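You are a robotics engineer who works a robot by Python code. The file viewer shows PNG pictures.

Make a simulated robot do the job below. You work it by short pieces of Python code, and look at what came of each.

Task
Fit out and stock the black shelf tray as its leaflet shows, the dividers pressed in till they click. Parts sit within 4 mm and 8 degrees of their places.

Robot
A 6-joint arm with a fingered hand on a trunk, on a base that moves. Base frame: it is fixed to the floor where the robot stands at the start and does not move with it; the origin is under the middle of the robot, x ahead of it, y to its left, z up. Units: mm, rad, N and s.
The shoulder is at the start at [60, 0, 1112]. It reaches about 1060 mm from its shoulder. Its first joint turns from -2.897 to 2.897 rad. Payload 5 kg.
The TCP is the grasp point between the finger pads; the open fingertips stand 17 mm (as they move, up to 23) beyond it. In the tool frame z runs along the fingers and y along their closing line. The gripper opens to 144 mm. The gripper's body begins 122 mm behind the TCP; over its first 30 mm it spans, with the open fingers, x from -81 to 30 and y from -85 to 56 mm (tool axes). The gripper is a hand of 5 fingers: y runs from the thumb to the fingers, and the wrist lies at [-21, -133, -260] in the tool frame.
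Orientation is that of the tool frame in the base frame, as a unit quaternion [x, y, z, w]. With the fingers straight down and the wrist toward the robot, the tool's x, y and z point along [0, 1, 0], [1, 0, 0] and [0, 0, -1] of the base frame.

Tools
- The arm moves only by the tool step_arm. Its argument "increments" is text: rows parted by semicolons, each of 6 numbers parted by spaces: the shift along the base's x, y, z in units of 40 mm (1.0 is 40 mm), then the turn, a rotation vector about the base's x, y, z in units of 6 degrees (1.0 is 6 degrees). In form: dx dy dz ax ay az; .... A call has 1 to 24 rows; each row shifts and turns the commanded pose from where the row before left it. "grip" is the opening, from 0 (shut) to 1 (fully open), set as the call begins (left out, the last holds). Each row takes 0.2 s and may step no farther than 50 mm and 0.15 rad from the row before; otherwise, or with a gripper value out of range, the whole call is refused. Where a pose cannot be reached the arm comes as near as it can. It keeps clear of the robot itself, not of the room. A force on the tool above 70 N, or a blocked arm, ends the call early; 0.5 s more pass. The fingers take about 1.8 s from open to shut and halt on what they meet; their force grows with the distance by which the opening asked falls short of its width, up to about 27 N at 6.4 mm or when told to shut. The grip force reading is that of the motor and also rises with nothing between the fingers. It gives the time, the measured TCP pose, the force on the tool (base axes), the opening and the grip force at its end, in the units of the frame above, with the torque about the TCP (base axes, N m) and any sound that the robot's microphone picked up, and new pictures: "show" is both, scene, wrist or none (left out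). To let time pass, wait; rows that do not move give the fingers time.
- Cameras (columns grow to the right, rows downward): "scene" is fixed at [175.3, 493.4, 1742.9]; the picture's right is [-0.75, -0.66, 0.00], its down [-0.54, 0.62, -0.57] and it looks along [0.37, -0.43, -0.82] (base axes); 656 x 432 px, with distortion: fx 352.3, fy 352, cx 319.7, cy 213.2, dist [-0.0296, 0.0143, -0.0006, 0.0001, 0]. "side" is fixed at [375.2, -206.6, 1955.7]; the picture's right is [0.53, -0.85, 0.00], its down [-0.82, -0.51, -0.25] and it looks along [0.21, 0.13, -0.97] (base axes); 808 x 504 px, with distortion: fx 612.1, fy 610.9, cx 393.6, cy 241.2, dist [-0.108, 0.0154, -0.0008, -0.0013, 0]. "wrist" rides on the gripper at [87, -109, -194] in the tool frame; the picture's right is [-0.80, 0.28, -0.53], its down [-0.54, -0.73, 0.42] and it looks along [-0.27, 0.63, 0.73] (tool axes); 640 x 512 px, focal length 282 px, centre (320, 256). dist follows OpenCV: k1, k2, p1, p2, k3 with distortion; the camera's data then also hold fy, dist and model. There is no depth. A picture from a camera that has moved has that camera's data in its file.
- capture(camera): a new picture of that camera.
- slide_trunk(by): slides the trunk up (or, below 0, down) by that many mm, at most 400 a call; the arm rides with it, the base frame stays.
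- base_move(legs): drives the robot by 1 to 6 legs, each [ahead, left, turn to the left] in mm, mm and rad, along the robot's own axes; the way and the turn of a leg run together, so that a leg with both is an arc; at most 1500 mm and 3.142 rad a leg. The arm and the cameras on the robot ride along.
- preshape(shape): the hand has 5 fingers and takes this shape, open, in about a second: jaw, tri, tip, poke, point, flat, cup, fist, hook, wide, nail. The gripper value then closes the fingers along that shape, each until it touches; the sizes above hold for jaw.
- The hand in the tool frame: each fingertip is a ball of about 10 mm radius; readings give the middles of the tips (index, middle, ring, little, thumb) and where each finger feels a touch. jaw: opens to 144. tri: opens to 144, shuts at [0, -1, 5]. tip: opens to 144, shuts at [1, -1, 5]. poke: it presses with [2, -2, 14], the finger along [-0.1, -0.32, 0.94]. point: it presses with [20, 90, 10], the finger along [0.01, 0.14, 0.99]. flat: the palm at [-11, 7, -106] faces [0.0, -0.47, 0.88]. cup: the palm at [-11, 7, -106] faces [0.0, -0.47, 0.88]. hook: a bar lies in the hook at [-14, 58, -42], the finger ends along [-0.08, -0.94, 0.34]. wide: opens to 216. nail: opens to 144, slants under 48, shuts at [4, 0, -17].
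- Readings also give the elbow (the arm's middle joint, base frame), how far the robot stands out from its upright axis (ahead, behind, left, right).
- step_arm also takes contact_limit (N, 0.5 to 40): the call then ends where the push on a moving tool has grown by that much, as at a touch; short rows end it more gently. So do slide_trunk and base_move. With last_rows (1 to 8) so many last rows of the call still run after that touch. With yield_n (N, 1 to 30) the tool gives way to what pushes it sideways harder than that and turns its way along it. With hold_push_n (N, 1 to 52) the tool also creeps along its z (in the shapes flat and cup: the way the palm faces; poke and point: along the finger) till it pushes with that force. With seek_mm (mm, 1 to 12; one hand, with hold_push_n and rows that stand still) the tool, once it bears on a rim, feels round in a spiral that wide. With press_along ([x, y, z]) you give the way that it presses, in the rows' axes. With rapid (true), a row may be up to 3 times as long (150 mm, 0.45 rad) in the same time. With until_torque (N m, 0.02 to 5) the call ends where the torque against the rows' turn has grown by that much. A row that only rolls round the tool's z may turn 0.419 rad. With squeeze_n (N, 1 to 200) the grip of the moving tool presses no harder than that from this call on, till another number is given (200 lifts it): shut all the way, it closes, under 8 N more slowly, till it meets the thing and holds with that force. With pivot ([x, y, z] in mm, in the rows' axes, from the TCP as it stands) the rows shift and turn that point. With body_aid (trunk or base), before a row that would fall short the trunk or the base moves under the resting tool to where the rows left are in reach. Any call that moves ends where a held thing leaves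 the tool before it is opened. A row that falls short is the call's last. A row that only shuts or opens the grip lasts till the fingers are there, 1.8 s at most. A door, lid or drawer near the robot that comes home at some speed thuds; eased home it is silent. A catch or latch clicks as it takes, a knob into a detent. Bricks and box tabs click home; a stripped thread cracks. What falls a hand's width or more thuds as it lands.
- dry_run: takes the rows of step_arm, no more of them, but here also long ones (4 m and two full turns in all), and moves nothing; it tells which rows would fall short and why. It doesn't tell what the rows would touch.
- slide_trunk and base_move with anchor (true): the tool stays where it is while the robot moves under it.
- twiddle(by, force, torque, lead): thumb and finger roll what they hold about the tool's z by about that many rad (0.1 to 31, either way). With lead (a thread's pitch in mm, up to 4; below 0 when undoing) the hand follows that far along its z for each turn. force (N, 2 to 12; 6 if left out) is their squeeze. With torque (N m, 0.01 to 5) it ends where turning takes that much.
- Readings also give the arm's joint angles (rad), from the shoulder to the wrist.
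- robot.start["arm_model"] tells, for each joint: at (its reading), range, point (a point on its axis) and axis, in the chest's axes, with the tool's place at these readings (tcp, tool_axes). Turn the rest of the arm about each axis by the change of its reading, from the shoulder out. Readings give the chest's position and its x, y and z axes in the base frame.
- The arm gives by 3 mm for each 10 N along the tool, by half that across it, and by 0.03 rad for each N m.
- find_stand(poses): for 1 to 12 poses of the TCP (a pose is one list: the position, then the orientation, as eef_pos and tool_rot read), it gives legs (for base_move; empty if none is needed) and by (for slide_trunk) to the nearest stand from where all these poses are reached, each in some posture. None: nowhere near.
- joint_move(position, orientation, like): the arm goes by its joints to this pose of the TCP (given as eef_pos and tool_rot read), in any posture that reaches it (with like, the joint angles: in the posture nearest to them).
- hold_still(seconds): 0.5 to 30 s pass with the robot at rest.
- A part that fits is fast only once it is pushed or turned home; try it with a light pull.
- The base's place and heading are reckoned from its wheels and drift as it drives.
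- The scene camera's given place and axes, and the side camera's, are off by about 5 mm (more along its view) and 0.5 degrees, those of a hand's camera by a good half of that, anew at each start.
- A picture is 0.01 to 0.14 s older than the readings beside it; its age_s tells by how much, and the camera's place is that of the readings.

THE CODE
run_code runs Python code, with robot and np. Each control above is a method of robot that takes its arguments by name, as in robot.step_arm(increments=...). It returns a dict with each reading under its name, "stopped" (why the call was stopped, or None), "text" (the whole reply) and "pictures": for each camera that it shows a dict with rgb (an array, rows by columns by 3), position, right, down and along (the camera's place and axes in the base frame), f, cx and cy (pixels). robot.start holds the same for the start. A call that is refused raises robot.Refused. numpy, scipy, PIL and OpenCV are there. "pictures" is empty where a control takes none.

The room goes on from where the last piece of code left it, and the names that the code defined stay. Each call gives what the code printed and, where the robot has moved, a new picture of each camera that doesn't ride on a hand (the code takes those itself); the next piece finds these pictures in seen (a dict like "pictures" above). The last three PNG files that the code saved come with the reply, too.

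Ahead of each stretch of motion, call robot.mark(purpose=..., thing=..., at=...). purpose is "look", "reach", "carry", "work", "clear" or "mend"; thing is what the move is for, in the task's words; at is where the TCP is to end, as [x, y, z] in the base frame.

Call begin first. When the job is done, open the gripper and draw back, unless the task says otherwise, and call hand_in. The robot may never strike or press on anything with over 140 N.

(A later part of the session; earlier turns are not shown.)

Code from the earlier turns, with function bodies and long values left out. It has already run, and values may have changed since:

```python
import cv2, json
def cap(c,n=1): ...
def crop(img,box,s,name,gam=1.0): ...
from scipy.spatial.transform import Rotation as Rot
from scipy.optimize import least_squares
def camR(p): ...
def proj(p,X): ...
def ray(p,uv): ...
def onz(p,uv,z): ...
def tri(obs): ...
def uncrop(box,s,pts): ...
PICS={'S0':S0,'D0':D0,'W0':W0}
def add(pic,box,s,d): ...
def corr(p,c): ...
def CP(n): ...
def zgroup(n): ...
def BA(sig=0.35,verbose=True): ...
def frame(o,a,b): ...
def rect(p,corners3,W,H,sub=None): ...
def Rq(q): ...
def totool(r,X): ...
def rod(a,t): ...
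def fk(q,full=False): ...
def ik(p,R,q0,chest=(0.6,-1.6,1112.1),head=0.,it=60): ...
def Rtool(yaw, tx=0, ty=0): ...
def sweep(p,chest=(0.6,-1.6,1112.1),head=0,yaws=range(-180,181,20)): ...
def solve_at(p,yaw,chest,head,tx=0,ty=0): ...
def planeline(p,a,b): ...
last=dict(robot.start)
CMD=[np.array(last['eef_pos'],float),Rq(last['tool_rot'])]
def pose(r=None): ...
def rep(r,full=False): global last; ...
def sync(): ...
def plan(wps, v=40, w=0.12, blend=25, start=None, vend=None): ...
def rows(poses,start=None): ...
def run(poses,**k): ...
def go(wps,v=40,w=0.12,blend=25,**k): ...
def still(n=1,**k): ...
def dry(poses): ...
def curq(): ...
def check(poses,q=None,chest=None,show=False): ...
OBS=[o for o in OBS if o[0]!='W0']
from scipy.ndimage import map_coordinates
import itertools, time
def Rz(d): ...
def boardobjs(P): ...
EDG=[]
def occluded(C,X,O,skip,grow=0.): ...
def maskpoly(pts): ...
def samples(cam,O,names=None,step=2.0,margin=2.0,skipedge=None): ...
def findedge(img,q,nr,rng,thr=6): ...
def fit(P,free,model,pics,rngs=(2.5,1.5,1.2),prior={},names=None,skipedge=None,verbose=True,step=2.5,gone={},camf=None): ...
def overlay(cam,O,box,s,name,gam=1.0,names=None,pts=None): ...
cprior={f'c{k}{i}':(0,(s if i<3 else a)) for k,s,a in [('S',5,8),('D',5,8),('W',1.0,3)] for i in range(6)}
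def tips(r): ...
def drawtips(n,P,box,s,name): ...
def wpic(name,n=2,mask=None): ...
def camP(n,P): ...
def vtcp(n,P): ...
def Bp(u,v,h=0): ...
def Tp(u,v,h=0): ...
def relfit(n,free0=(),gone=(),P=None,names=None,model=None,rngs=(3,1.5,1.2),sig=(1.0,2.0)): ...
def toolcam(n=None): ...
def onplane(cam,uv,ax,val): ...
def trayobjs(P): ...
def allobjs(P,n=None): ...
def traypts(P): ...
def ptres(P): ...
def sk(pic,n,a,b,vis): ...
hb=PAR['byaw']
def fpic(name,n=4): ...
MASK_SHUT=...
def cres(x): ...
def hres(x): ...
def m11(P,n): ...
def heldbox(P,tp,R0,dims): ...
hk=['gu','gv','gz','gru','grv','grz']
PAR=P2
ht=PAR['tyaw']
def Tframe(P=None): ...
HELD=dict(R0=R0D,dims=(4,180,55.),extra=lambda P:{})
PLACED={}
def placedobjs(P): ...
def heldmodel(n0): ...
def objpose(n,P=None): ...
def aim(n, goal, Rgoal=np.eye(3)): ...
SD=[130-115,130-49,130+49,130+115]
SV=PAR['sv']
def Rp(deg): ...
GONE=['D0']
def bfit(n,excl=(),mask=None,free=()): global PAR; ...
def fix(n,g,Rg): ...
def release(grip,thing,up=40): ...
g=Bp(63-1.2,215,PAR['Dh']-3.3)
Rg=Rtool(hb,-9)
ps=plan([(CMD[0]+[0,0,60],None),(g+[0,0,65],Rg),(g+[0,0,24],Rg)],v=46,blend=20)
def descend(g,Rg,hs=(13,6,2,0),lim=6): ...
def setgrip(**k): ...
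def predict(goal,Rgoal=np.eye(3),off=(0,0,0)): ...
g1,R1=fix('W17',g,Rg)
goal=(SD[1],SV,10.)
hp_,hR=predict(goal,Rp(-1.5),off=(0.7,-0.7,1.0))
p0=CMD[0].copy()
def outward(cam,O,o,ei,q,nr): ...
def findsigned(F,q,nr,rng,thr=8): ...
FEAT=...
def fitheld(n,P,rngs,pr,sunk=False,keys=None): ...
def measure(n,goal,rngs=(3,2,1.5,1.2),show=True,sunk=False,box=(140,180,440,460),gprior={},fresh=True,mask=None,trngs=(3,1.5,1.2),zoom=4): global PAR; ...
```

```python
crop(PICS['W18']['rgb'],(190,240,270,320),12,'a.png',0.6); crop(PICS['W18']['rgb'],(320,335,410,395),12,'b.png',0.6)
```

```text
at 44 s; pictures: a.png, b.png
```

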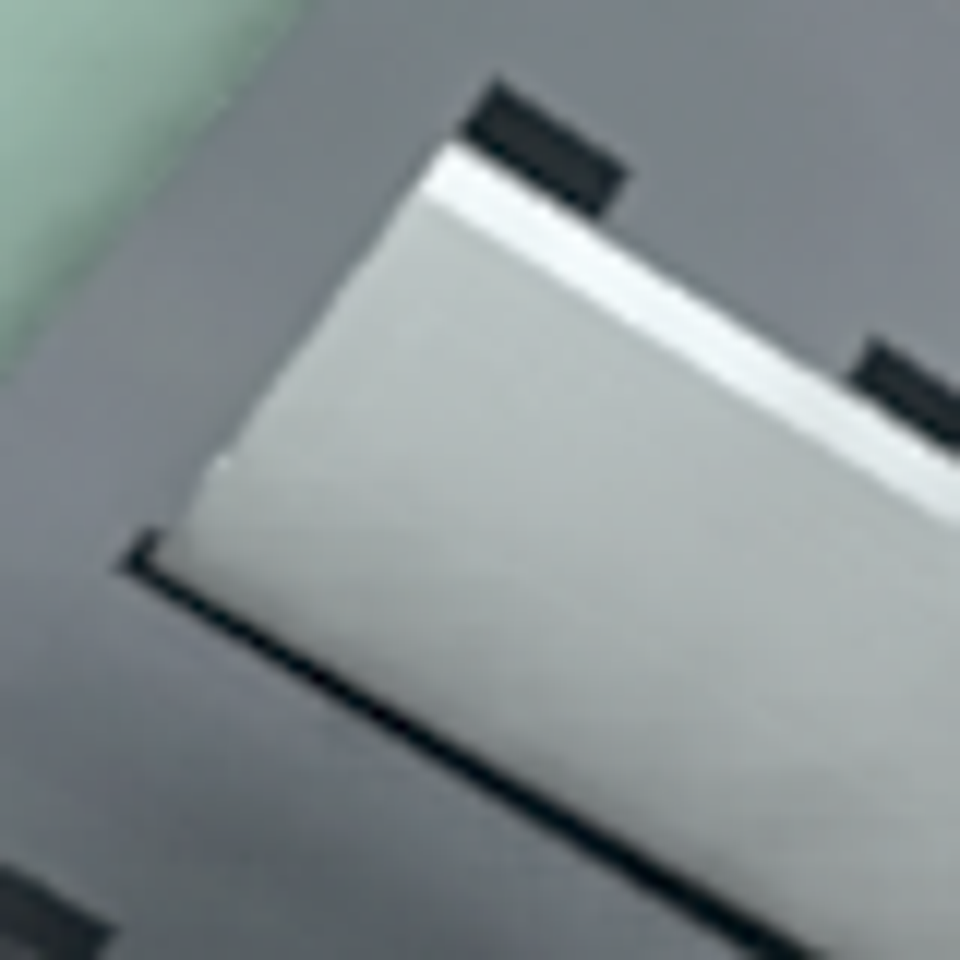

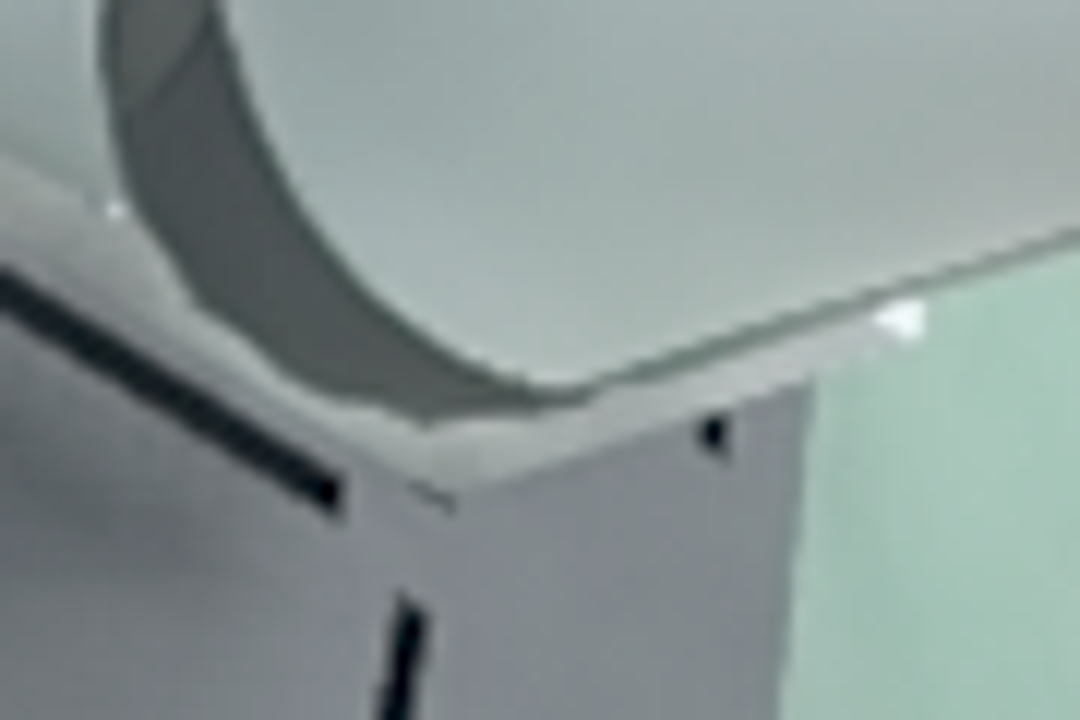

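```python
MASK_SHUT=maskpoly([(640,265),(430,175),(395,180),(335,225),(294,292),(305,310),(293,330),(299,341),(326,353),(335,363),(346,370),(356,371),(366,370),(410,356),(465,352),(520,440),(600,511),(640,511)])
def slotdist(cam,P):
    m=np.full((512*4,640*4),255,np.uint8)
    for o,(c,R,h) in trayobjs(P).items():
        if o[0]!='s': continue
        X=c+(np.array([[1,1,0],[1,-1,0],[-1,-1,0],[-1,1,0]])*h)@R.T
        if ((X-cam['position'])@cam['along']).min()<20: continue
        cv2.polylines(m,[np.round(((proj(cam,X)+0.5)*4-0.5)*16).astype(np.int32)],True,0,1,cv2.LINE_8,4)
    return cv2.distanceTransform(m,cv2.DIST_L2,3)/4
SLOTD=[None]
def findsigned(F,q,nr,rng,thr=4):
    s=np.arange(-rng-0.75,rng+0.76,0.25); tg=np.c_[nr[:,1],-nr[:,0]]; v=0
    for k in (-0.7,0,0.7):
        pts=q[:,None]+s[None,:,None]*nr[:,None]+k*tg[:,None]; v=v+map_coordinates(F,[pts[...,1],pts[...,0]],order=1)/3
    g=v[:,:-4]-v[:,4:]; ss=s[2:-2]; gw=g*np.exp(-0.5*(ss/(rng*1.5))**2)
    pk=np.zeros_like(g,bool); pk[:,1:-1]=(g[:,1:-1]>=g[:,:-2])&(g[:,1:-1]>g[:,2:])
    if SLOTD[0] is not None:
        pts=(q[:,None]+ss[None,:,None]*nr[:,None]+0.5)*4-0.5
        pk&=map_coordinates(SLOTD[0],[pts[...,1],pts[...,0]],order=1)>0.7
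    i=np.clip((gw*pk).argmax(1),1,len(ss)-2); r=np.arange(len(q)); a,b,c=g[r,i-1],g[r,i],g[r,i+1]
    off=ss[i]+0.25*np.clip(0.5*(a-c)/np.minimum(a-2*b+c,-1e-6),-1,1)
    return q+off[:,None]*nr,(b>thr)&pk[r,i],b*1.5
_fh=fitheld
def fitheld(n,P,*a,**k):
    SLOTD[0]=slotdist(camP(n,P),P) if HELD.get('feat','white')=='white' else None
    return _fh(n,P,*a,**k)
PICS['W18']['mask']=MASK_SHUT
setgrip(gu=0.8,gv=0.3,gz=3.4,gru=0.3,grv=-3.3,grz=-1.)
measure('W18',goal,rngs=(5,4,3,2,1.5,1.2),fresh=False,box=(180,230,410,400),zoom=6);
```

```text
fit: [('W18', 887, 0.12)]
held (275, 0.12, 0.86) grip [0.92, -0.48, 5.48, 1.25, -2.49, 0.16] | bottom off [-2.08 -1.   12.7 ] rot [-0.51  1.59  1.72] | vtcp-cmd [-1.09 -0.39  1.65]
at 44 s; pictures: a.png
```

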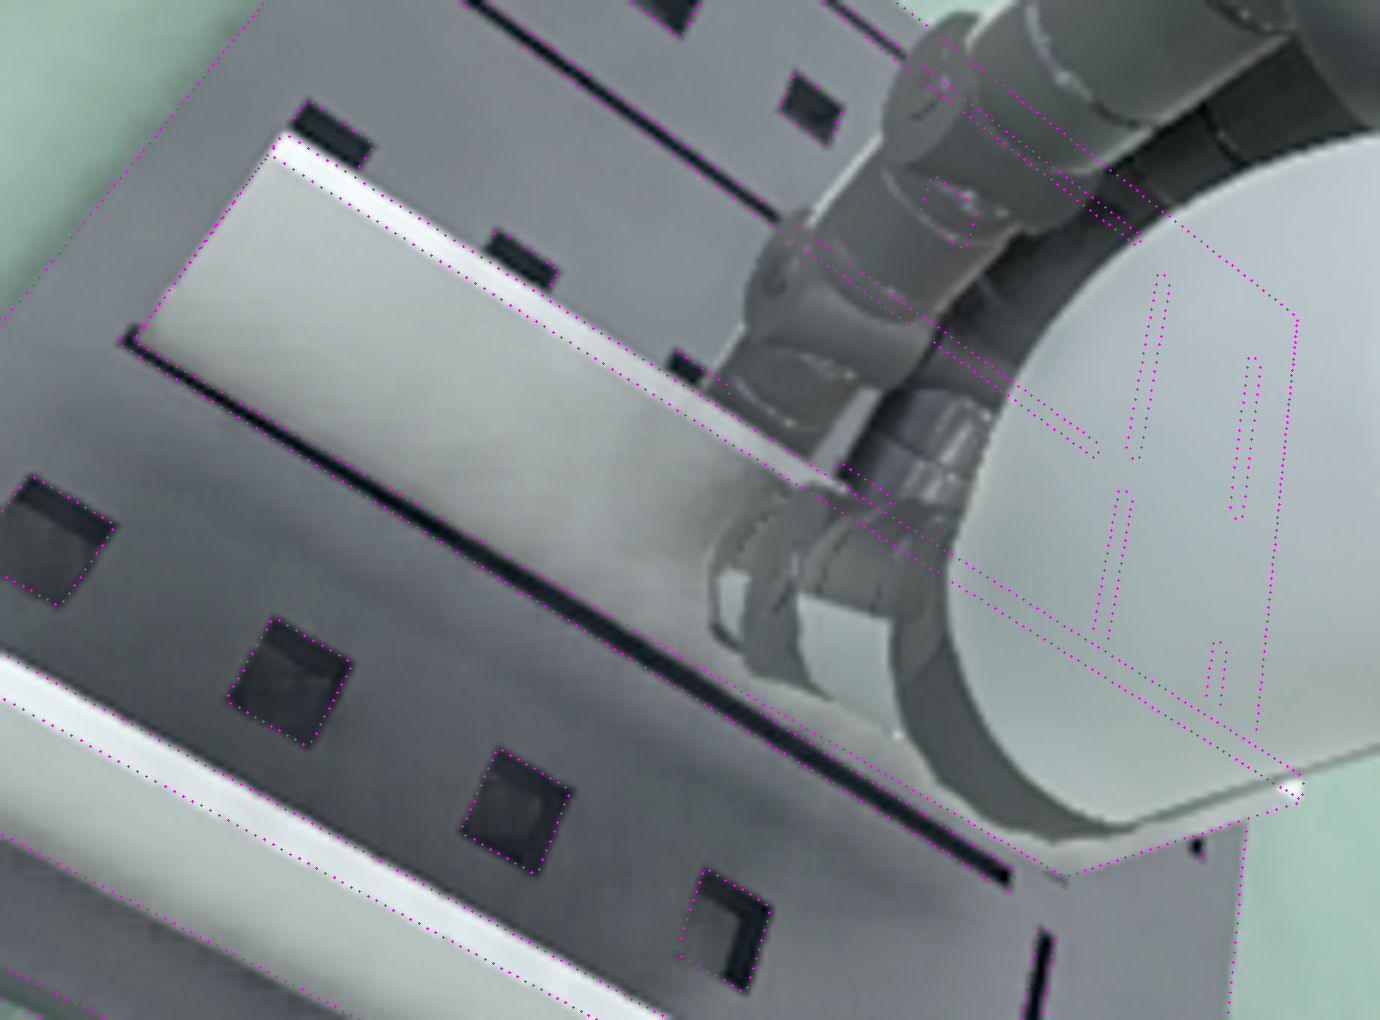

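```python
a=aim('W18',(SD[1],SV,4.5),Rp(-1.5)); a0=aim('W18',(SD[1],SV,8),Rp(-1.3)); run([a0,a,a])
measure('W19',goal,box=(180,230,410,400),zoom=5);
```

```text
t 44.7 pos [518.9 389.1 832.8] dcmd [-0.1 -0.8  1.7] [-0.01 -0.25 -0.16] F [0.3, 0.5, -0.5] T [0.04, -0.01, 0.0] w 1.7 gf 27.5 stop None ['touch: [[12.4, 3.4, 4.6], [-12.5, 2.8, 4.5], -, -, [-0.3, -1.1, 3.7]]', "joints allow a turn about the tool's z of: [0.349, -1.92]"]
fit: [('W19', 893, 0.14)]
held (323, 0.07, 0.93) grip [1.07, -0.69, 5.02, 1.44, -2.47, -0.33] | bottom off [0.79 0.08 3.53] rot [-1.31  0.07 -0.36] | vtcp-cmd [-0.54 -0.89  1.13]
at 45 s; pictures: scene, side, a.png
```

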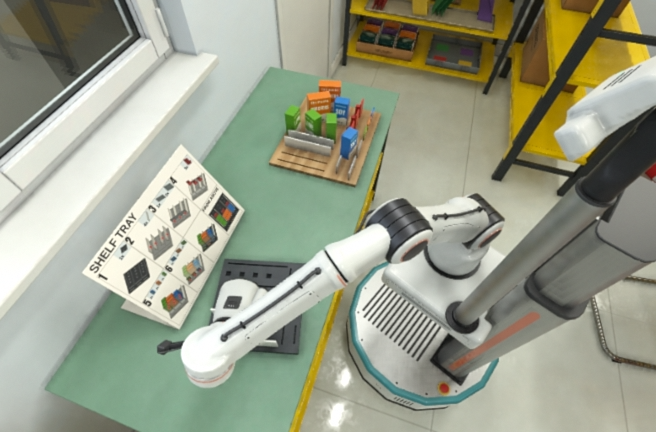

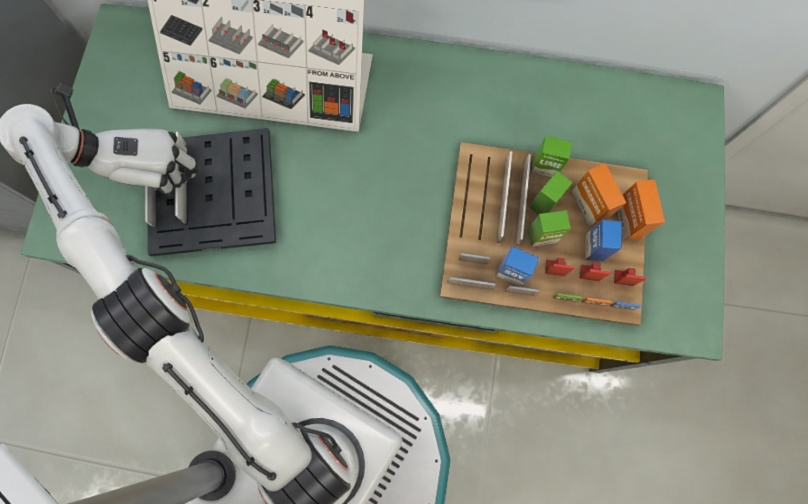

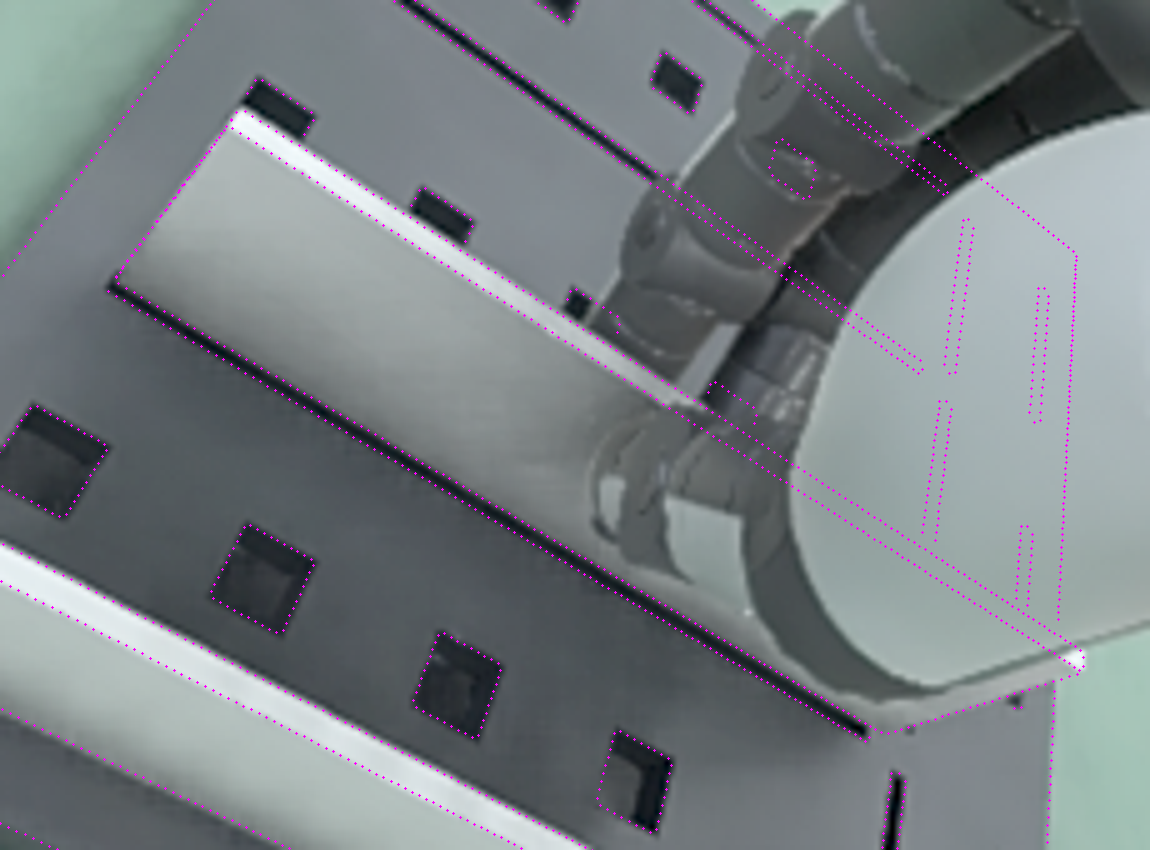

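```python
def insert_div(n,u,lim=6):
    robot.mark(purpose='work',thing='divider',at=list(aim(n,(u,SV,-10))[0]))
    b,R=objpose(n)
    A=[aim(n,(u,SV,h),Rp(pi)) for h,pi in [(min(b[2],4),-1.5),(2,-1.5),(0,-1.3),(-2,-0.5),(-4,0),(-7,0),(-10,0),(-12,0),(-13.5,0)]]
    return run(A,contact_limit=lim)
r=insert_div('W19',SD[1])
measure('W20',goal,sunk=True,box=(180,230,410,400),zoom=5);
```

```text
t 46.7 pos [519.1 390.4 825. ] dcmd [ 1.6  0.6 11. ] [-0.14  0.11  0.15] F [2.3, 2.0, 1.7] T [0.02, 0.04, 0.05] w 1.7 gf 27.2 stop stopped in row 7: the force on the tool changed by as much as was asked; the commanded pose now lies on the row's line, as far along as the tool got ['touch: [[12.2, 2.5, 4.0], [-12.2, 2.7, 3.4], -, -, [-0.2, -1.4, 5.2]]', "joints allow a turn about the tool's z of: [0.524, -1.745]", "stopped in row 7: the force on the tool changed by as much as was asked; the commanded pose now lies on the row's line, as far along as the tool got"]
fit: [('W20', 840, 0.15)]
held (175, 0.1, 0.97) grip [1.22, -0.3, 4.86, -0.77, -3.08, -0.8] | bottom off [ 1.4  -0.34 -3.61] rot [-2.7  -0.64 -0.19] | vtcp-cmd [-0.27 -0.89  0.18]
at 47 s; pictures: scene, side, a.png
```

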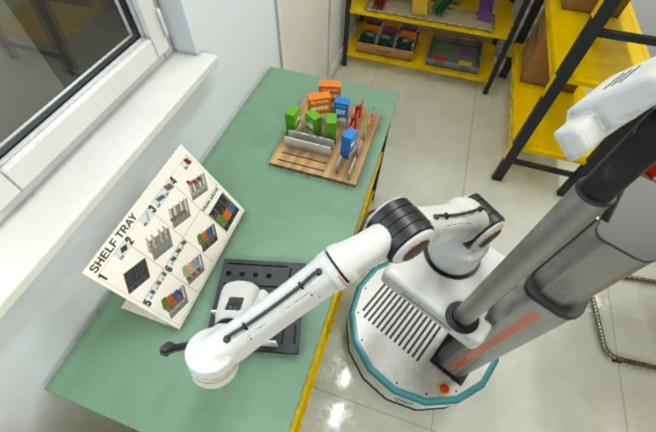

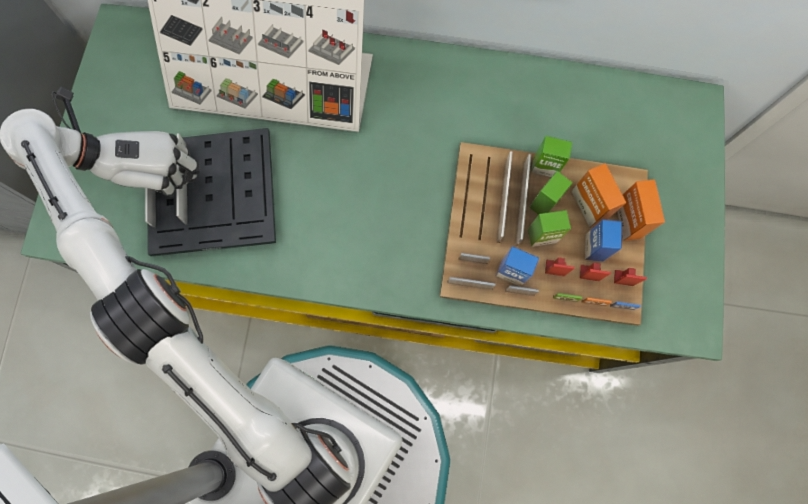

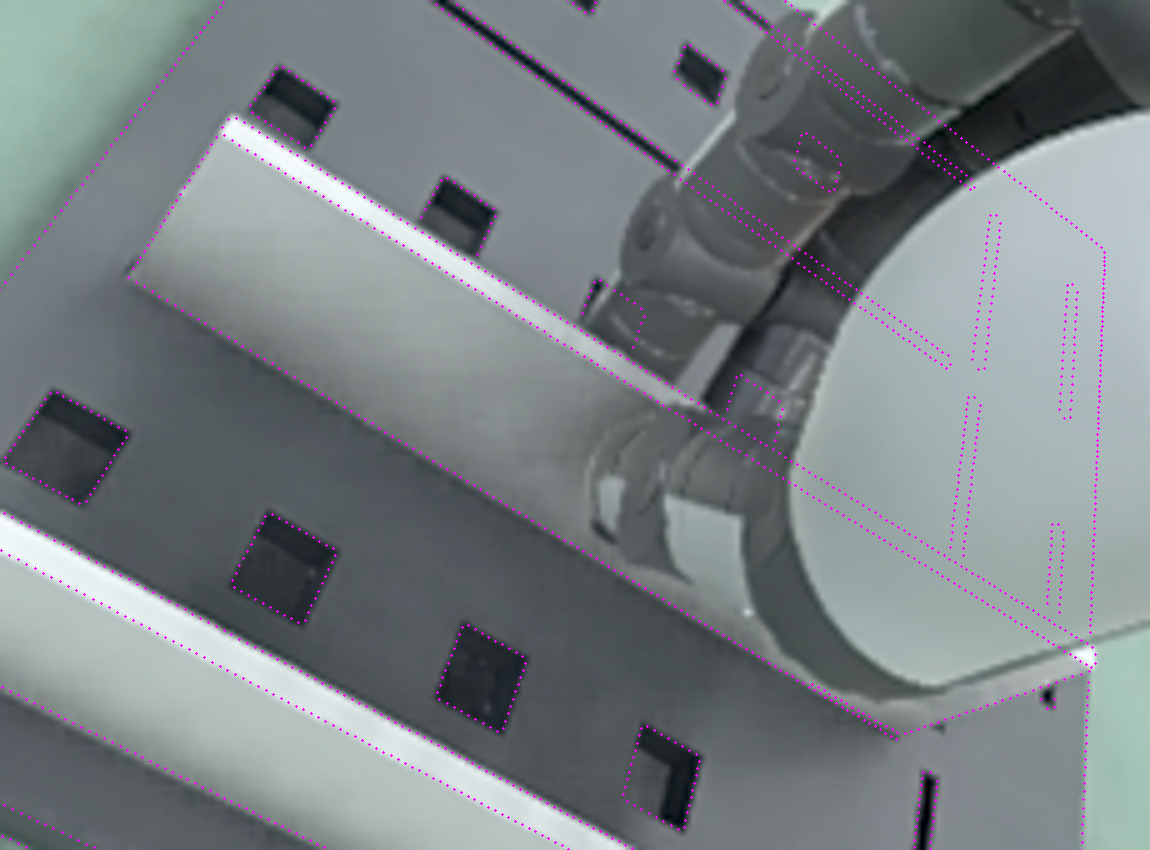

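```python
Tu3=Rz(ht)[:,0]; Tv3=Rz(ht)[:,1]; Z=np.array([0,0,1.])
def nudge(seq,**k):
    # seq of (du,dv,dz,pitch about u, roll about v, yaw) relative to the present command, about the TCP
    p0,R0=CMD[0].copy(),CMD[1].copy(); Rt=Rz(PAR['tyaw']); A=[]
    for s in seq:
        s=list(s)+[0]*(6-len(s)); A.append((p0+Rt@np.array(s[:3],float),Rt@Rot.from_rotvec(np.radians(s[3:])).as_matrix()@Rt.T@R0))
    return run(A,**k)
r=nudge([(0,0.8,0.3,0.3),(0,0.8,-1,0.8),(0,0.6,-3,1.2),(0,0.4,-5,1.6),(0,0.3,-7,2.0),(0,0.3,-9,2.0),(0,0.3,-10.5,2.0)],contact_limit=7)
setgrip(gru=-1.5)
measure('W21',goal,sunk=True,box=(180,230,410,400),zoom=5);
```

```text
t 48.9 pos [516.8 389.4 819.5] dcmd [-2.5 -1.2  5. ] [ 0.08 -0.04 -0.25] F [0.6, 2.2, 1.4] T [-0.02, 0.07, 0.03] w 1.0 gf 26.5 stop stopped in row 7: the force on the tool changed by as much as was asked; the commanded pose now lies on the row's line, as far along as the tool got ['touch: [[12.6, 3.0, 3.9], [-13.5, 2.5, 4.6], -, -, [-0.8, -0.7, 5.7]]', "joints allow a turn about the tool's z of: [0.524, -1.745]", 'heard: snap', "stopped in row 7: the force on the tool changed by as much as was asked; the commanded pose now lies on the row's line, as far along as the tool got"]
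fit: [('W21', 876, 0.16)]
held (172, 0.08, 0.96) grip [0.74, -0.73, 4.76, -0.44, -4.08, -0.66] | bottom off [ 1.24  0.27 -9.47] rot [-0.18 -1.48 -0.25] | vtcp-cmd [ 0.78 -0.21 -0.05]
at 49 s; pictures: scene, side, a.png
```

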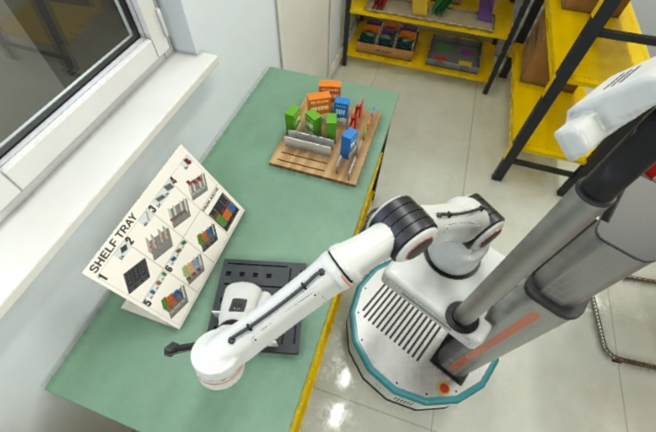

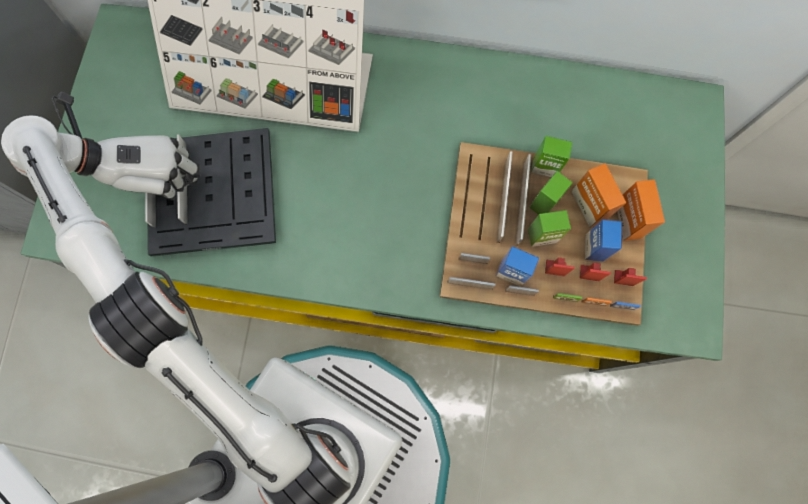

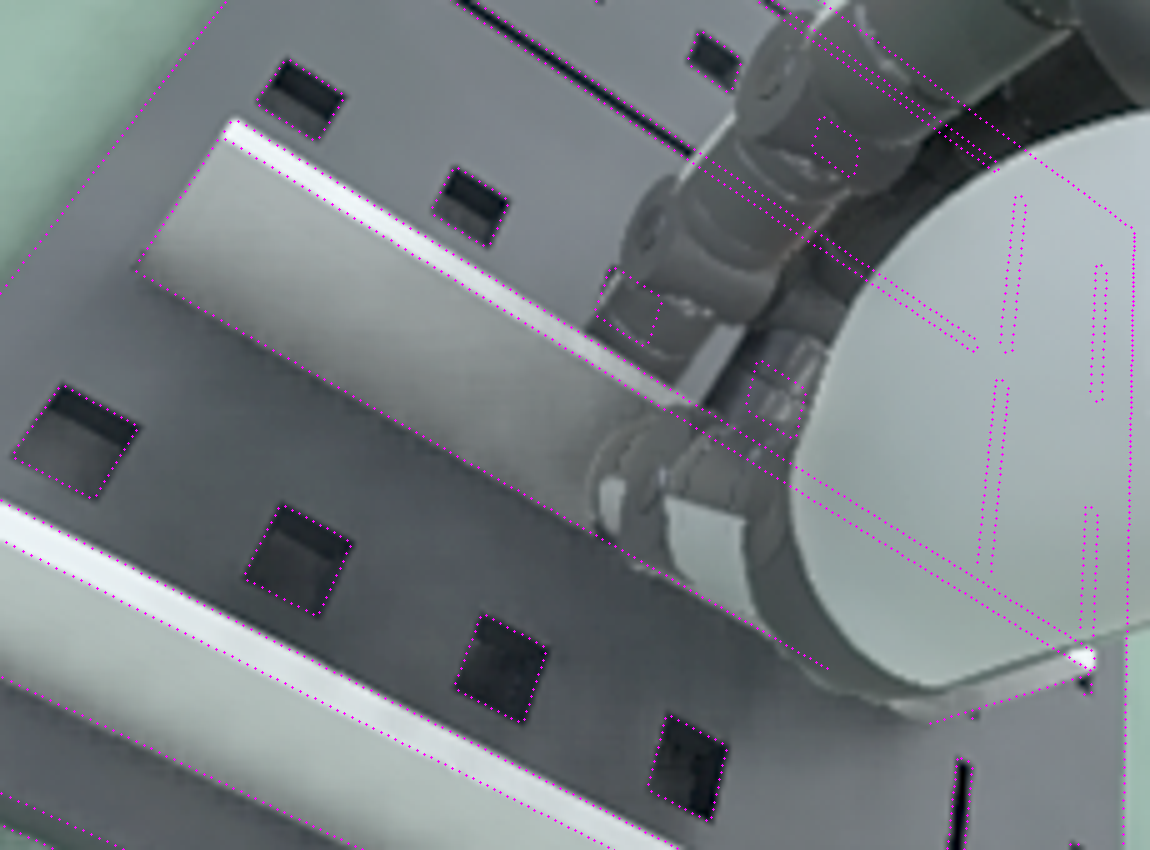

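```python
P2=dict(PAR); ck=[f'c{k}{i}' for k in 'SD' for i in range(6)]
# coarse: points on tray + board corners
def ptres2(P):
    d=traypts(P); O=boardobjs(P); r=[ptres(P)]
    for k,(u,v) in dict(bFL=(0,0),bBL=(0,330),bFR=(400,0),bBR=(400,330)).items():
        X=np.array([P['bx'],P['by'],P['bz']])+Rz(P['byaw'])@np.array([u,v,0.])
        r+=[(proj(camP(p,P),X)[0]-uv)*2 for p,kk,uv in OBS if kk==k and p in('S0','D0')]
    return np.r_[np.concatenate(r),[(P[k]-PAR[k])/20 for k in ck]]
s=least_squares(lambda x:ptres2({**P2,**dict(zip(ck,x))}),[P2[k] for k in ck]); P2.update(zip(ck,s.x))
P2=fit(P2,ck,allobjs,['S0','D0'],rngs=(1.5,1.2),prior=cprior,skipedge=sk,step=2.5); print({k:round(float(P2[k]),1) for k in ck}); PAR=P2
fpic('D21',6); fpic('S21',6)
crop(PICS['D21']['rgb'],(90,120,220,235),9,'a.png',0.8); crop(PICS['S21']['rgb'],(195,265,290,360),11,'b.png',0.8); crop(PICS['W21']['rgb'],(280,170,480,390),6,'c.png',0.5)
```

```text
fit: [('S0', 444, 0.22), ('D0', 901, 0.24)]
{'cS0': 2.4, 'cS1': 6.3, 'cS2': 6.9, 'cS3': -1.4, 'cS4': -1.9, 'cS5': 10.6, 'cD0': 4.8, 'cD1': 0.3, 'cD2': -6.4, 'cD3': 0.6, 'cD4': 0.5, 'cD5': -7.3}
at 49 s; pictures: a.png, b.png, c.png
```

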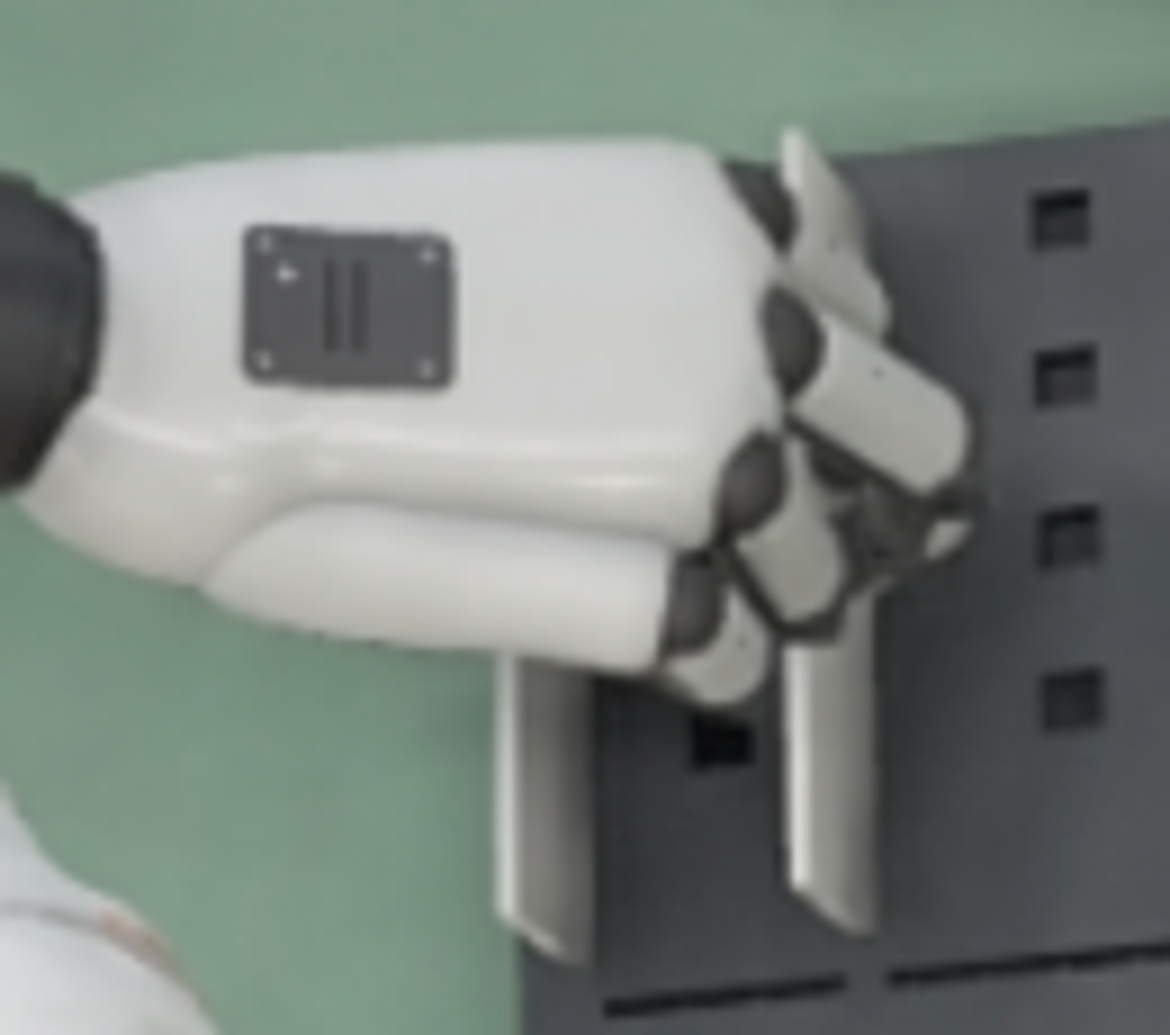

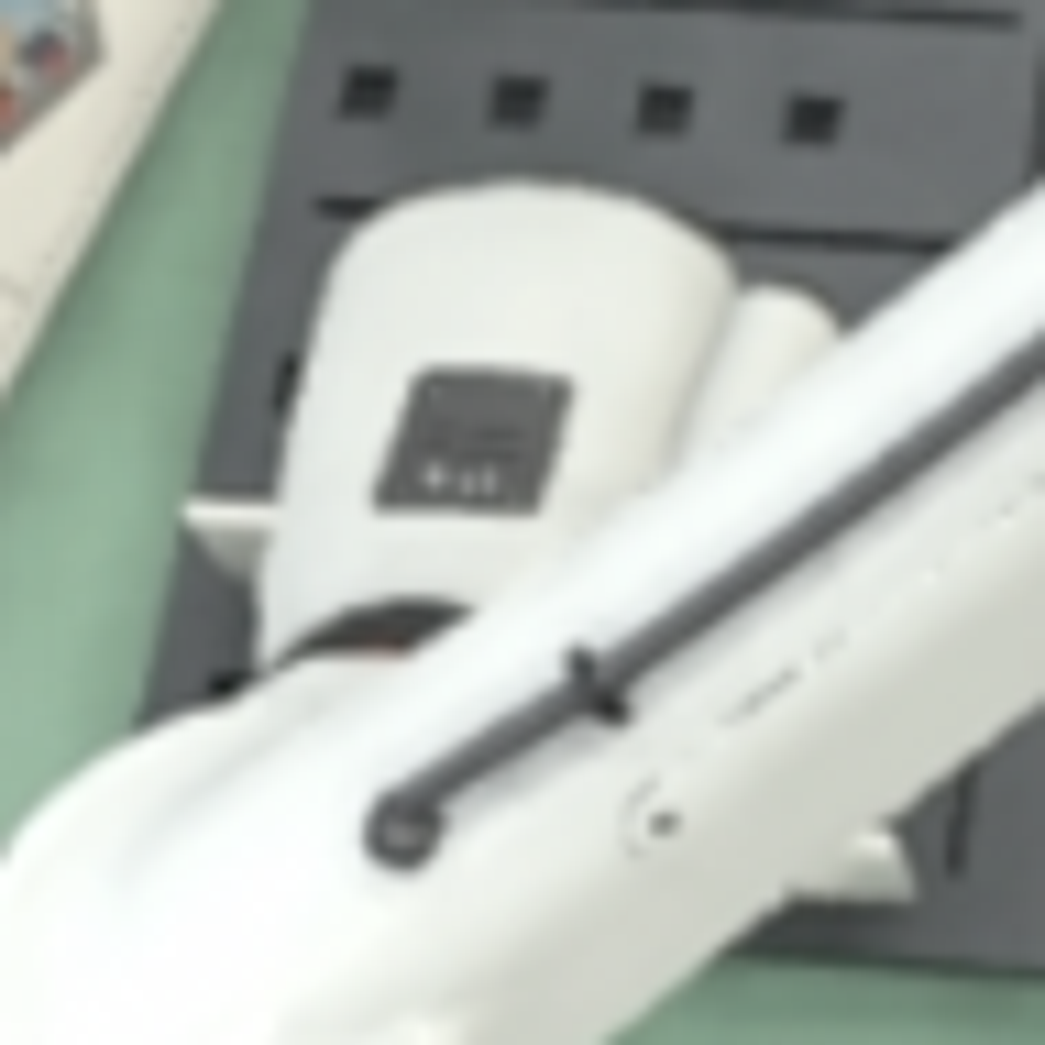

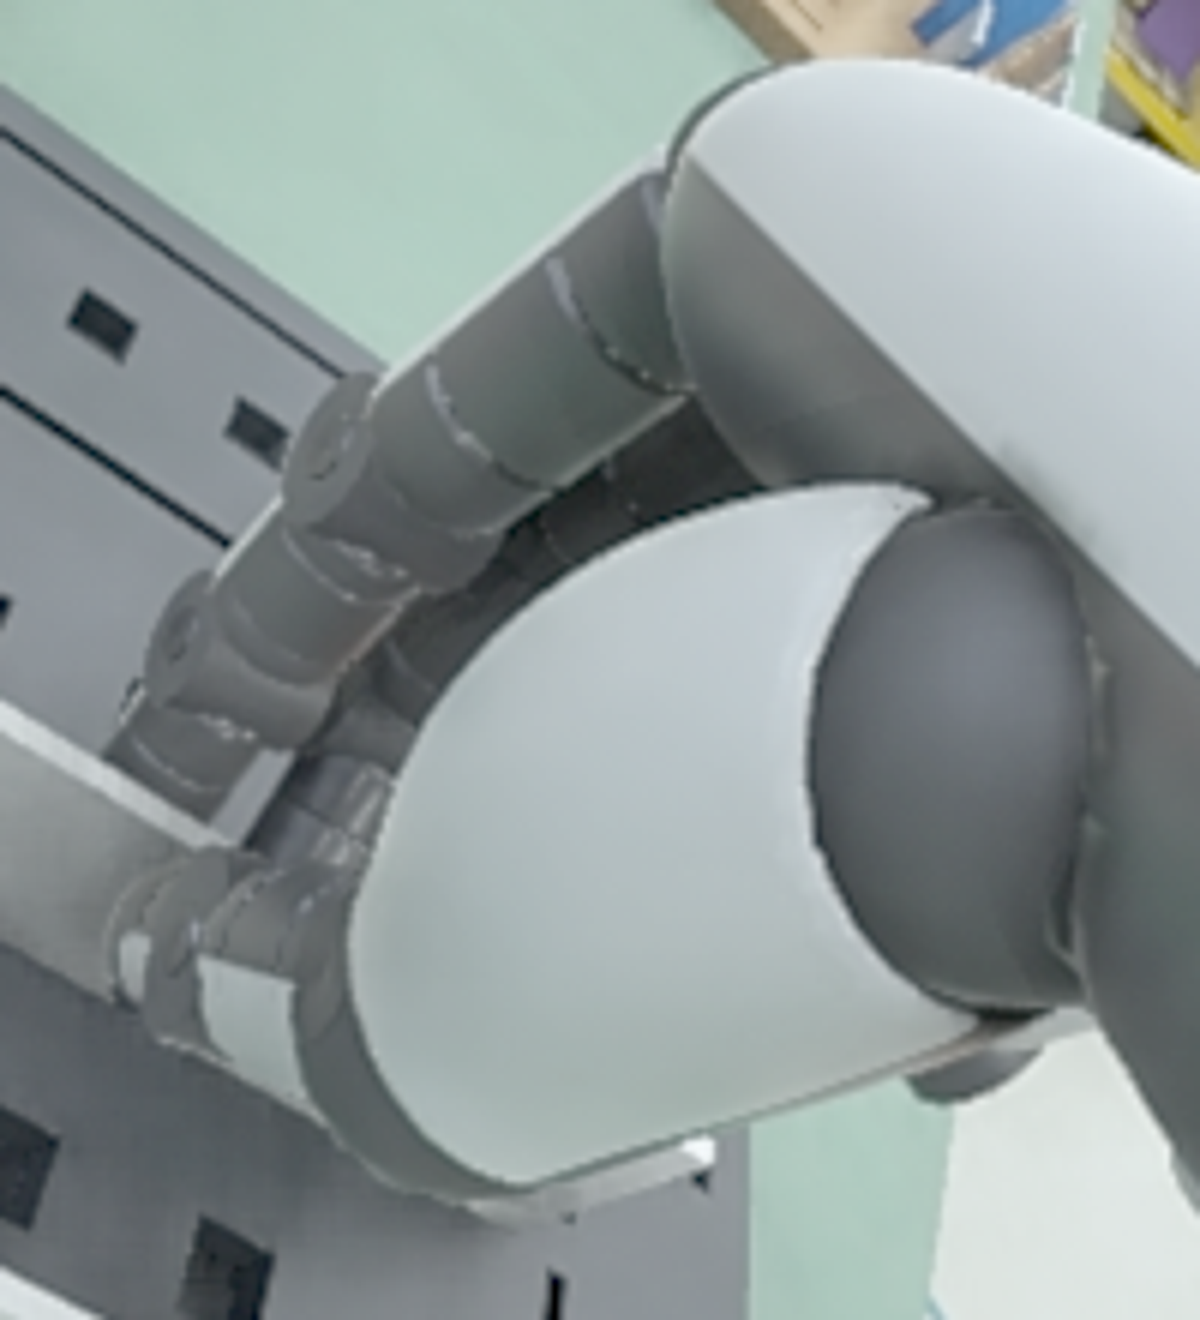

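```python
p,R=vtcp('W21',PAR); cD=camP('D21',PAR); cW=camP('W21',PAR)
for n,a,b in [('iPIP',(848,300),(385,500)),('iMCP',(740,195),(760,280))]:
    X,e=tri([(cD,uncrop((90,120),9,a)),(cW,uncrop((280,170),6,b))]); print(n,((X-p)@R).round(),np.ravel(e))
o=(cD['position']-p)@R
for n,a,zs in [('mMCP',(765,335),(-95,-85)),('mPIP',(925,455),(-45,-35,-25)),('mDIP',(925,535),(-12,-5)),('rMCP',(725,478),(-100,-90)),('rPIP',(800,592),(-60,-50,-40)),('lMCP',(672,605),(-110,-100)),('lPIP',(718,662),(-75,-65,-55))]:
    d=ray(cD,uncrop((90,120),9,a))[0]@R; print(n,[ (o+d*(z-o[2])/d[2]).round() for z in zs])
TC=toolcam()
for x in (8,10,12): print(x,onplane(TC,uncrop((280,170),6,[(240,680),(385,500)]),0,x).round().tolist())
print(last['fingertips'])
```

```text
iPIP [ 20.  34. -50.] [-0.8  1.7 -2.  -4.3]
iMCP [  17.   36. -109.] [-1.4  3.1 -4.2 -9.1]
mMCP [array([ -3.,  38., -95.]), array([  2.,  33., -85.])]
mPIP [array([-13.,  51., -45.]), array([ -9.,  46., -35.]), array([ -5.,  42., -25.])]
mDIP [array([-18.,  36., -12.]), array([-15.,  33.,  -5.])]
rMCP [array([ -36.,   31., -100.]), array([-31.,  27., -90.])]
rPIP [array([-46.,  29., -60.]), array([-42.,  24., -50.]), array([-38.,  19., -40.])]
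lMCP [array([ -66.,   25., -110.]), array([ -61.,   20., -100.])]
lPIP [array([-65.,  17., -75.]), array([-61.,  12., -65.]), array([-57.,   8., -55.])]
8 [[8.0, 30.0, -2.0], [8.0, 50.0, -30.0]]
10 [[10.0, 26.0, -7.0], [10.0, 46.0, -34.0]]
12 [[12.0, 23.0, -11.0], [12.0, 42.0, -39.0]]
[[12.2, 9.9, 4.9], [-13.7, 10.5, 5.0], [-35.3, -5.3, -92.5], [-53.0, -8.1, -100.0], [-1.7, -8.3, 3.9]]
at 49 s; pictures: none, as the robot has not moved
```

```python
def handmodel(w,shape='tri'):
    yt=w/2+10; s=(yt-10)/71; b=16*s*(1-s); L=lambda a,c:np.array(a,float)*(1-s)+np.array(c,float)*s
    ch={'index':[((12.5,yt,5.3),10),(L((12,23,-11),(12,74,-15))+[0,b,0],11),(L((13,41,-41),(13,62,-45))+[0,b,0],12.5),((14,38,-95),15),((5,-60,-175),22)],
        'middle':[((-12.7,yt,5.3),10),(L((-13,29,-6),(-13,88,-14))+[0,b,0],11),(L((-13,49,-33),(-13,78,-48))+[0,b,0],12.5),((-8,42,-95),15),((-10,-60,-175),25)],
        'ring':[((-35,-8,-80),10),((-38,-7,-58),11),((-41,23,-45),12),((-35,31,-98),15),((-30,-60,-175),25)],
        'little':[((-52,-12,-89),10),((-55,-12,-70),10),((-60,11,-62),11),((-64,23,-106),16),((-55,-55,-165),22)],
        'thumb':[((0,-yt-0.7,3.8),10),(L((0,-19,-13),(0,-73,-17)),12.5),(L((0,-38,-58),(-1,-55,-60)),17),((6,-36,-125),21)],
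        'cam':[((87,-109,-194),25),((0,-91,-204),35),((-21,-133,-260),55)]}
    if shape=='tip':
        ch['middle']=[((-13,-6,-75),10),((-13,-2,-52),11),((-13,31,-40),12.5),((-8,42,-95),15),((-10,-60,-175),25)]
        ch['index']=[((2,yt,5.3),10),(L((4,23,-11),(4,74,-15))+[0,b,0],11),(L((8,41,-41),(8,62,-45))+[0,b,0],12.5),((14,38,-95),15),((5,-60,-175),22)]
    out=[]
    for n,c in ch.items():
        for k in range(len(c)-1):
            for t in np.linspace(0,1,7): out.append((f'{n}{k}',np.array(c[k][0],float)*(1-t)+np.array(c[k+1][0],float)*t,c[k][1]*(1-t)+c[k+1][1]*t))
    return [o[0] for o in out],np.array([o[1] for o in out]),np.array([o[2] for o in out])
EXTRA={}
def world():
    O={k:v for k,v in boardobjs(PAR).items() if k not in GONE}; O.update(placedobjs(PAR)); O.update(EXTRA); return O
def clear(poses,w,skip=(),shape='tri',lim=12,held=None,quiet=False):
    if isinstance(poses,tuple): poses=[poses]
    N,C,r=handmodel(w,shape); best={}
    if held is not None:
        c,Rh,h=held; G=np.array(list(itertools.product(*[np.linspace(-1,1,max(2,int(x/6)+1)) for x in h])))
        C=np.r_[C,c+(G*h)@Rh.T]; r=np.r_[r,np.zeros(len(G))]; N=N+['held']*len(G)
    W=world()
    for i,(p,R) in enumerate(poses):
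        X=p+C@R.T
        for k,(c,Ro,h) in W.items():
            if k in skip: continue
            q=np.abs((X-c)@Ro)-h; d=np.linalg.norm(np.maximum(q,0),axis=1)+np.minimum(q.max(1),0)-r; j=d.argmin()
            if d[j]<best.get(k,(1e9,))[0]: best[k]=(round(float(d[j]),1),N[j],i)
    out={k:v for k,v in best.items() if v[0]<lim}
    if not quiet: print('clearance',out)
    return min([v[0] for v in best.values()])
def dense(poses,start=None):
    o=[]; p,R=start or CMD
    for pp,RR in poses:
        for t in (0.25,0.5,0.75,1): o.append((p+(pp-p)*t,Rot.from_rotvec(Rot.from_matrix(RR@R.T).as_rotvec()*t).as_matrix()@R))
        p,R=pp,RR
    return o
GONE=['D0','D1']; PLACED['pd1']=(SD[1],SV,4,180,45.3)
def boxgrasp(b,mode,flip=False,dx=0,depth=14,tx=-2,ty=0):
    c,R,h=world()[b]; a=np.degrees(np.arctan2(R[1,0],R[0,0]))+(90 if mode=='d' else 0)+(180 if flip else 0)
    Rg=Rtool(a,tx,ty); top=c+[0,0,h[2]]
    return top-[0,0,depth]+Rtool(a)[:,0]*dx-Rg@np.array([0,-0.3,4.7]),Rg,a
for u in (101,139):
    for v in (215,232): print(u,v,end=' '); clear((Bp(u-1.2,v,42),Rtool(hb,-9)),11,skip=['D2','D3'])
g,Rg,a=boxgrasp('G2','d',True,6); print(a); clear((g,Rg),52,skip=['G2']); print(solve_at(g,a,last['chest position'],0))
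GONE.append('G2')
for u in (101,139):
    for v in (215,225,232): print(u,v,end=' '); clear((Bp(u-1.2,v,42),Rtool(hb,-9)),11,skip=['D2','D3'])
GONE.pop()
```

```text
101 215 clearance {'G2': (-1.7, 'middle1', 0)}
101 232 clearance {'G2': (1.8, 'middle1', 0)}
139 215 clearance {'G2': (-22.8, 'middle2', 0), 'G3': (1.4, 'ring1', 0)}
139 232 clearance {'G2': (-30.3, 'middle1', 0), 'G3': (9.5, 'little2', 0)}
260.4651582584148
clearance {'G3': (7.4, 'middle0', 0)}
(array([-0.03,  0.75,  1.1 , -1.18,  1.76,  1.35]), np.float64(0.0046540303758464815), np.float64(-89.86256428977623))
101 215 clearance {}
101 225 clearance {}
101 232 clearance {}
139 215 clearance {'G3': (1.4, 'ring1', 0)}
139 225 clearance {'G3': (7.1, 'little2', 0)}
139 232 clearance {'G3': (9.5, 'little2', 0)}
at 49 s; pictures: none, as the robot has not moved
```

```python
def pull(lim=3.5):
    p0=CMD[0].copy(); z0=last['eef_pos'][2]
    r=run([(p0+[0,0,h],CMD[1]) for h in (0.8,1.6,2.4,3.2,4.0)],contact_limit=lim)
    print('rose',round(r['eef_pos'][2]-z0,1)); return bool(r['stopped'])
assert pull()
release(0.078,'second divider')
g,Rg,a=boxgrasp('G2','d',True,6)
robot.mark(purpose='reach',thing='lime box that blocks the dividers',at=list(g))
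ps=plan([(CMD[0]+[0,0,60],None),(Bp(60,200,175),Rtool(-88,-4)),(g+[0,0,62],Rg),(g+[0,0,34],Rg)],v=46,blend=20); check(ps); clear(dense(ps)[3:],52)
run(ps,grip=0.36)
MASK_MID=maskpoly([(640,265),(430,175),(395,180),(335,212),(298,262),(305,300),(325,312),(322,335),(275,350),(272,385),(300,395),(360,400),(465,352),(520,440),(600,511),(640,511)])
bfit('W22',mask=MASK_MID); overlay(camP('W22',PAR),world(),(140,150,420,450),4,'a.png'); print(last['fingertips'])
```

```text
t 50.5 pos [516.9 389.  819.6] dcmd [ 0.1 -0.4 -3.9] [ 0.11  0.03 -0.11] F [-0.4, 3.9, 0.1] T [-0.01, 0.06, -0.02] w 0.9 gf 26.8 stop stopped in row 5: the force on the tool changed by as much as was asked; the commanded pose now lies on the row's line, as far along as the tool got ['touch: [[11.5, 2.3, 4.4], [-13.2, 2.7, 3.6], -, -, [-0.8, -1.9, 4.4]]', "joints allow a turn about the tool's z of: [0.524, -1.745]", "stopped in row 5: the force on the tool changed by as much as was asked; the commanded pose now lies on the row's line, as far along as the tool got"]
rose 0.1
t 52.0 pos [517.8 388.7 820. ] dcmd [ 0.9 -0.3  0.4] [-0.18 -0.18  0.  ] F [-0.1, 0.5, -0.4] T [0.0, -0.01, -0.01] w 12.1 gf 0.1 stop None ['mean force: [-0.07, 0.94, 0.23]', "joints allow a turn about the tool's z of: [0.524, -1.745]"]
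20 rows; max err 0.0 max dq [0.08 0.1  0.15 0.04 0.07 0.07] min|q5| 1.80 end [-0.04  0.74  1.05 -1.25  1.86  1.27]
clearance {}
t 57.1 pos [ 873.3 -266.9  905.9] dcmd [-0.  -0.1 -0.3] [-0.43 -0.13  0.13] F [0.3, 0.3, -0.3] T [-0.03, 0.01, 0.02] w 53.1 gf 0.1 stop None ["joints allow a turn about the tool's z of: [0.349, -3.316]"]
fit: [('W22', 1105, 0.26)]
vtcp-cmd [ 1.33 -0.14 -0.65] [-0.35  0.07  0.3 ]
[[12.5, 36.4, 5.0], [-13.0, 35.9, 4.8], [-35.1, -10.3, -78.8], [-50.1, -10.8, -88.1], [-0.5, -37.0, 3.9]]
at 57 s; pictures: scene, side, a.png
```

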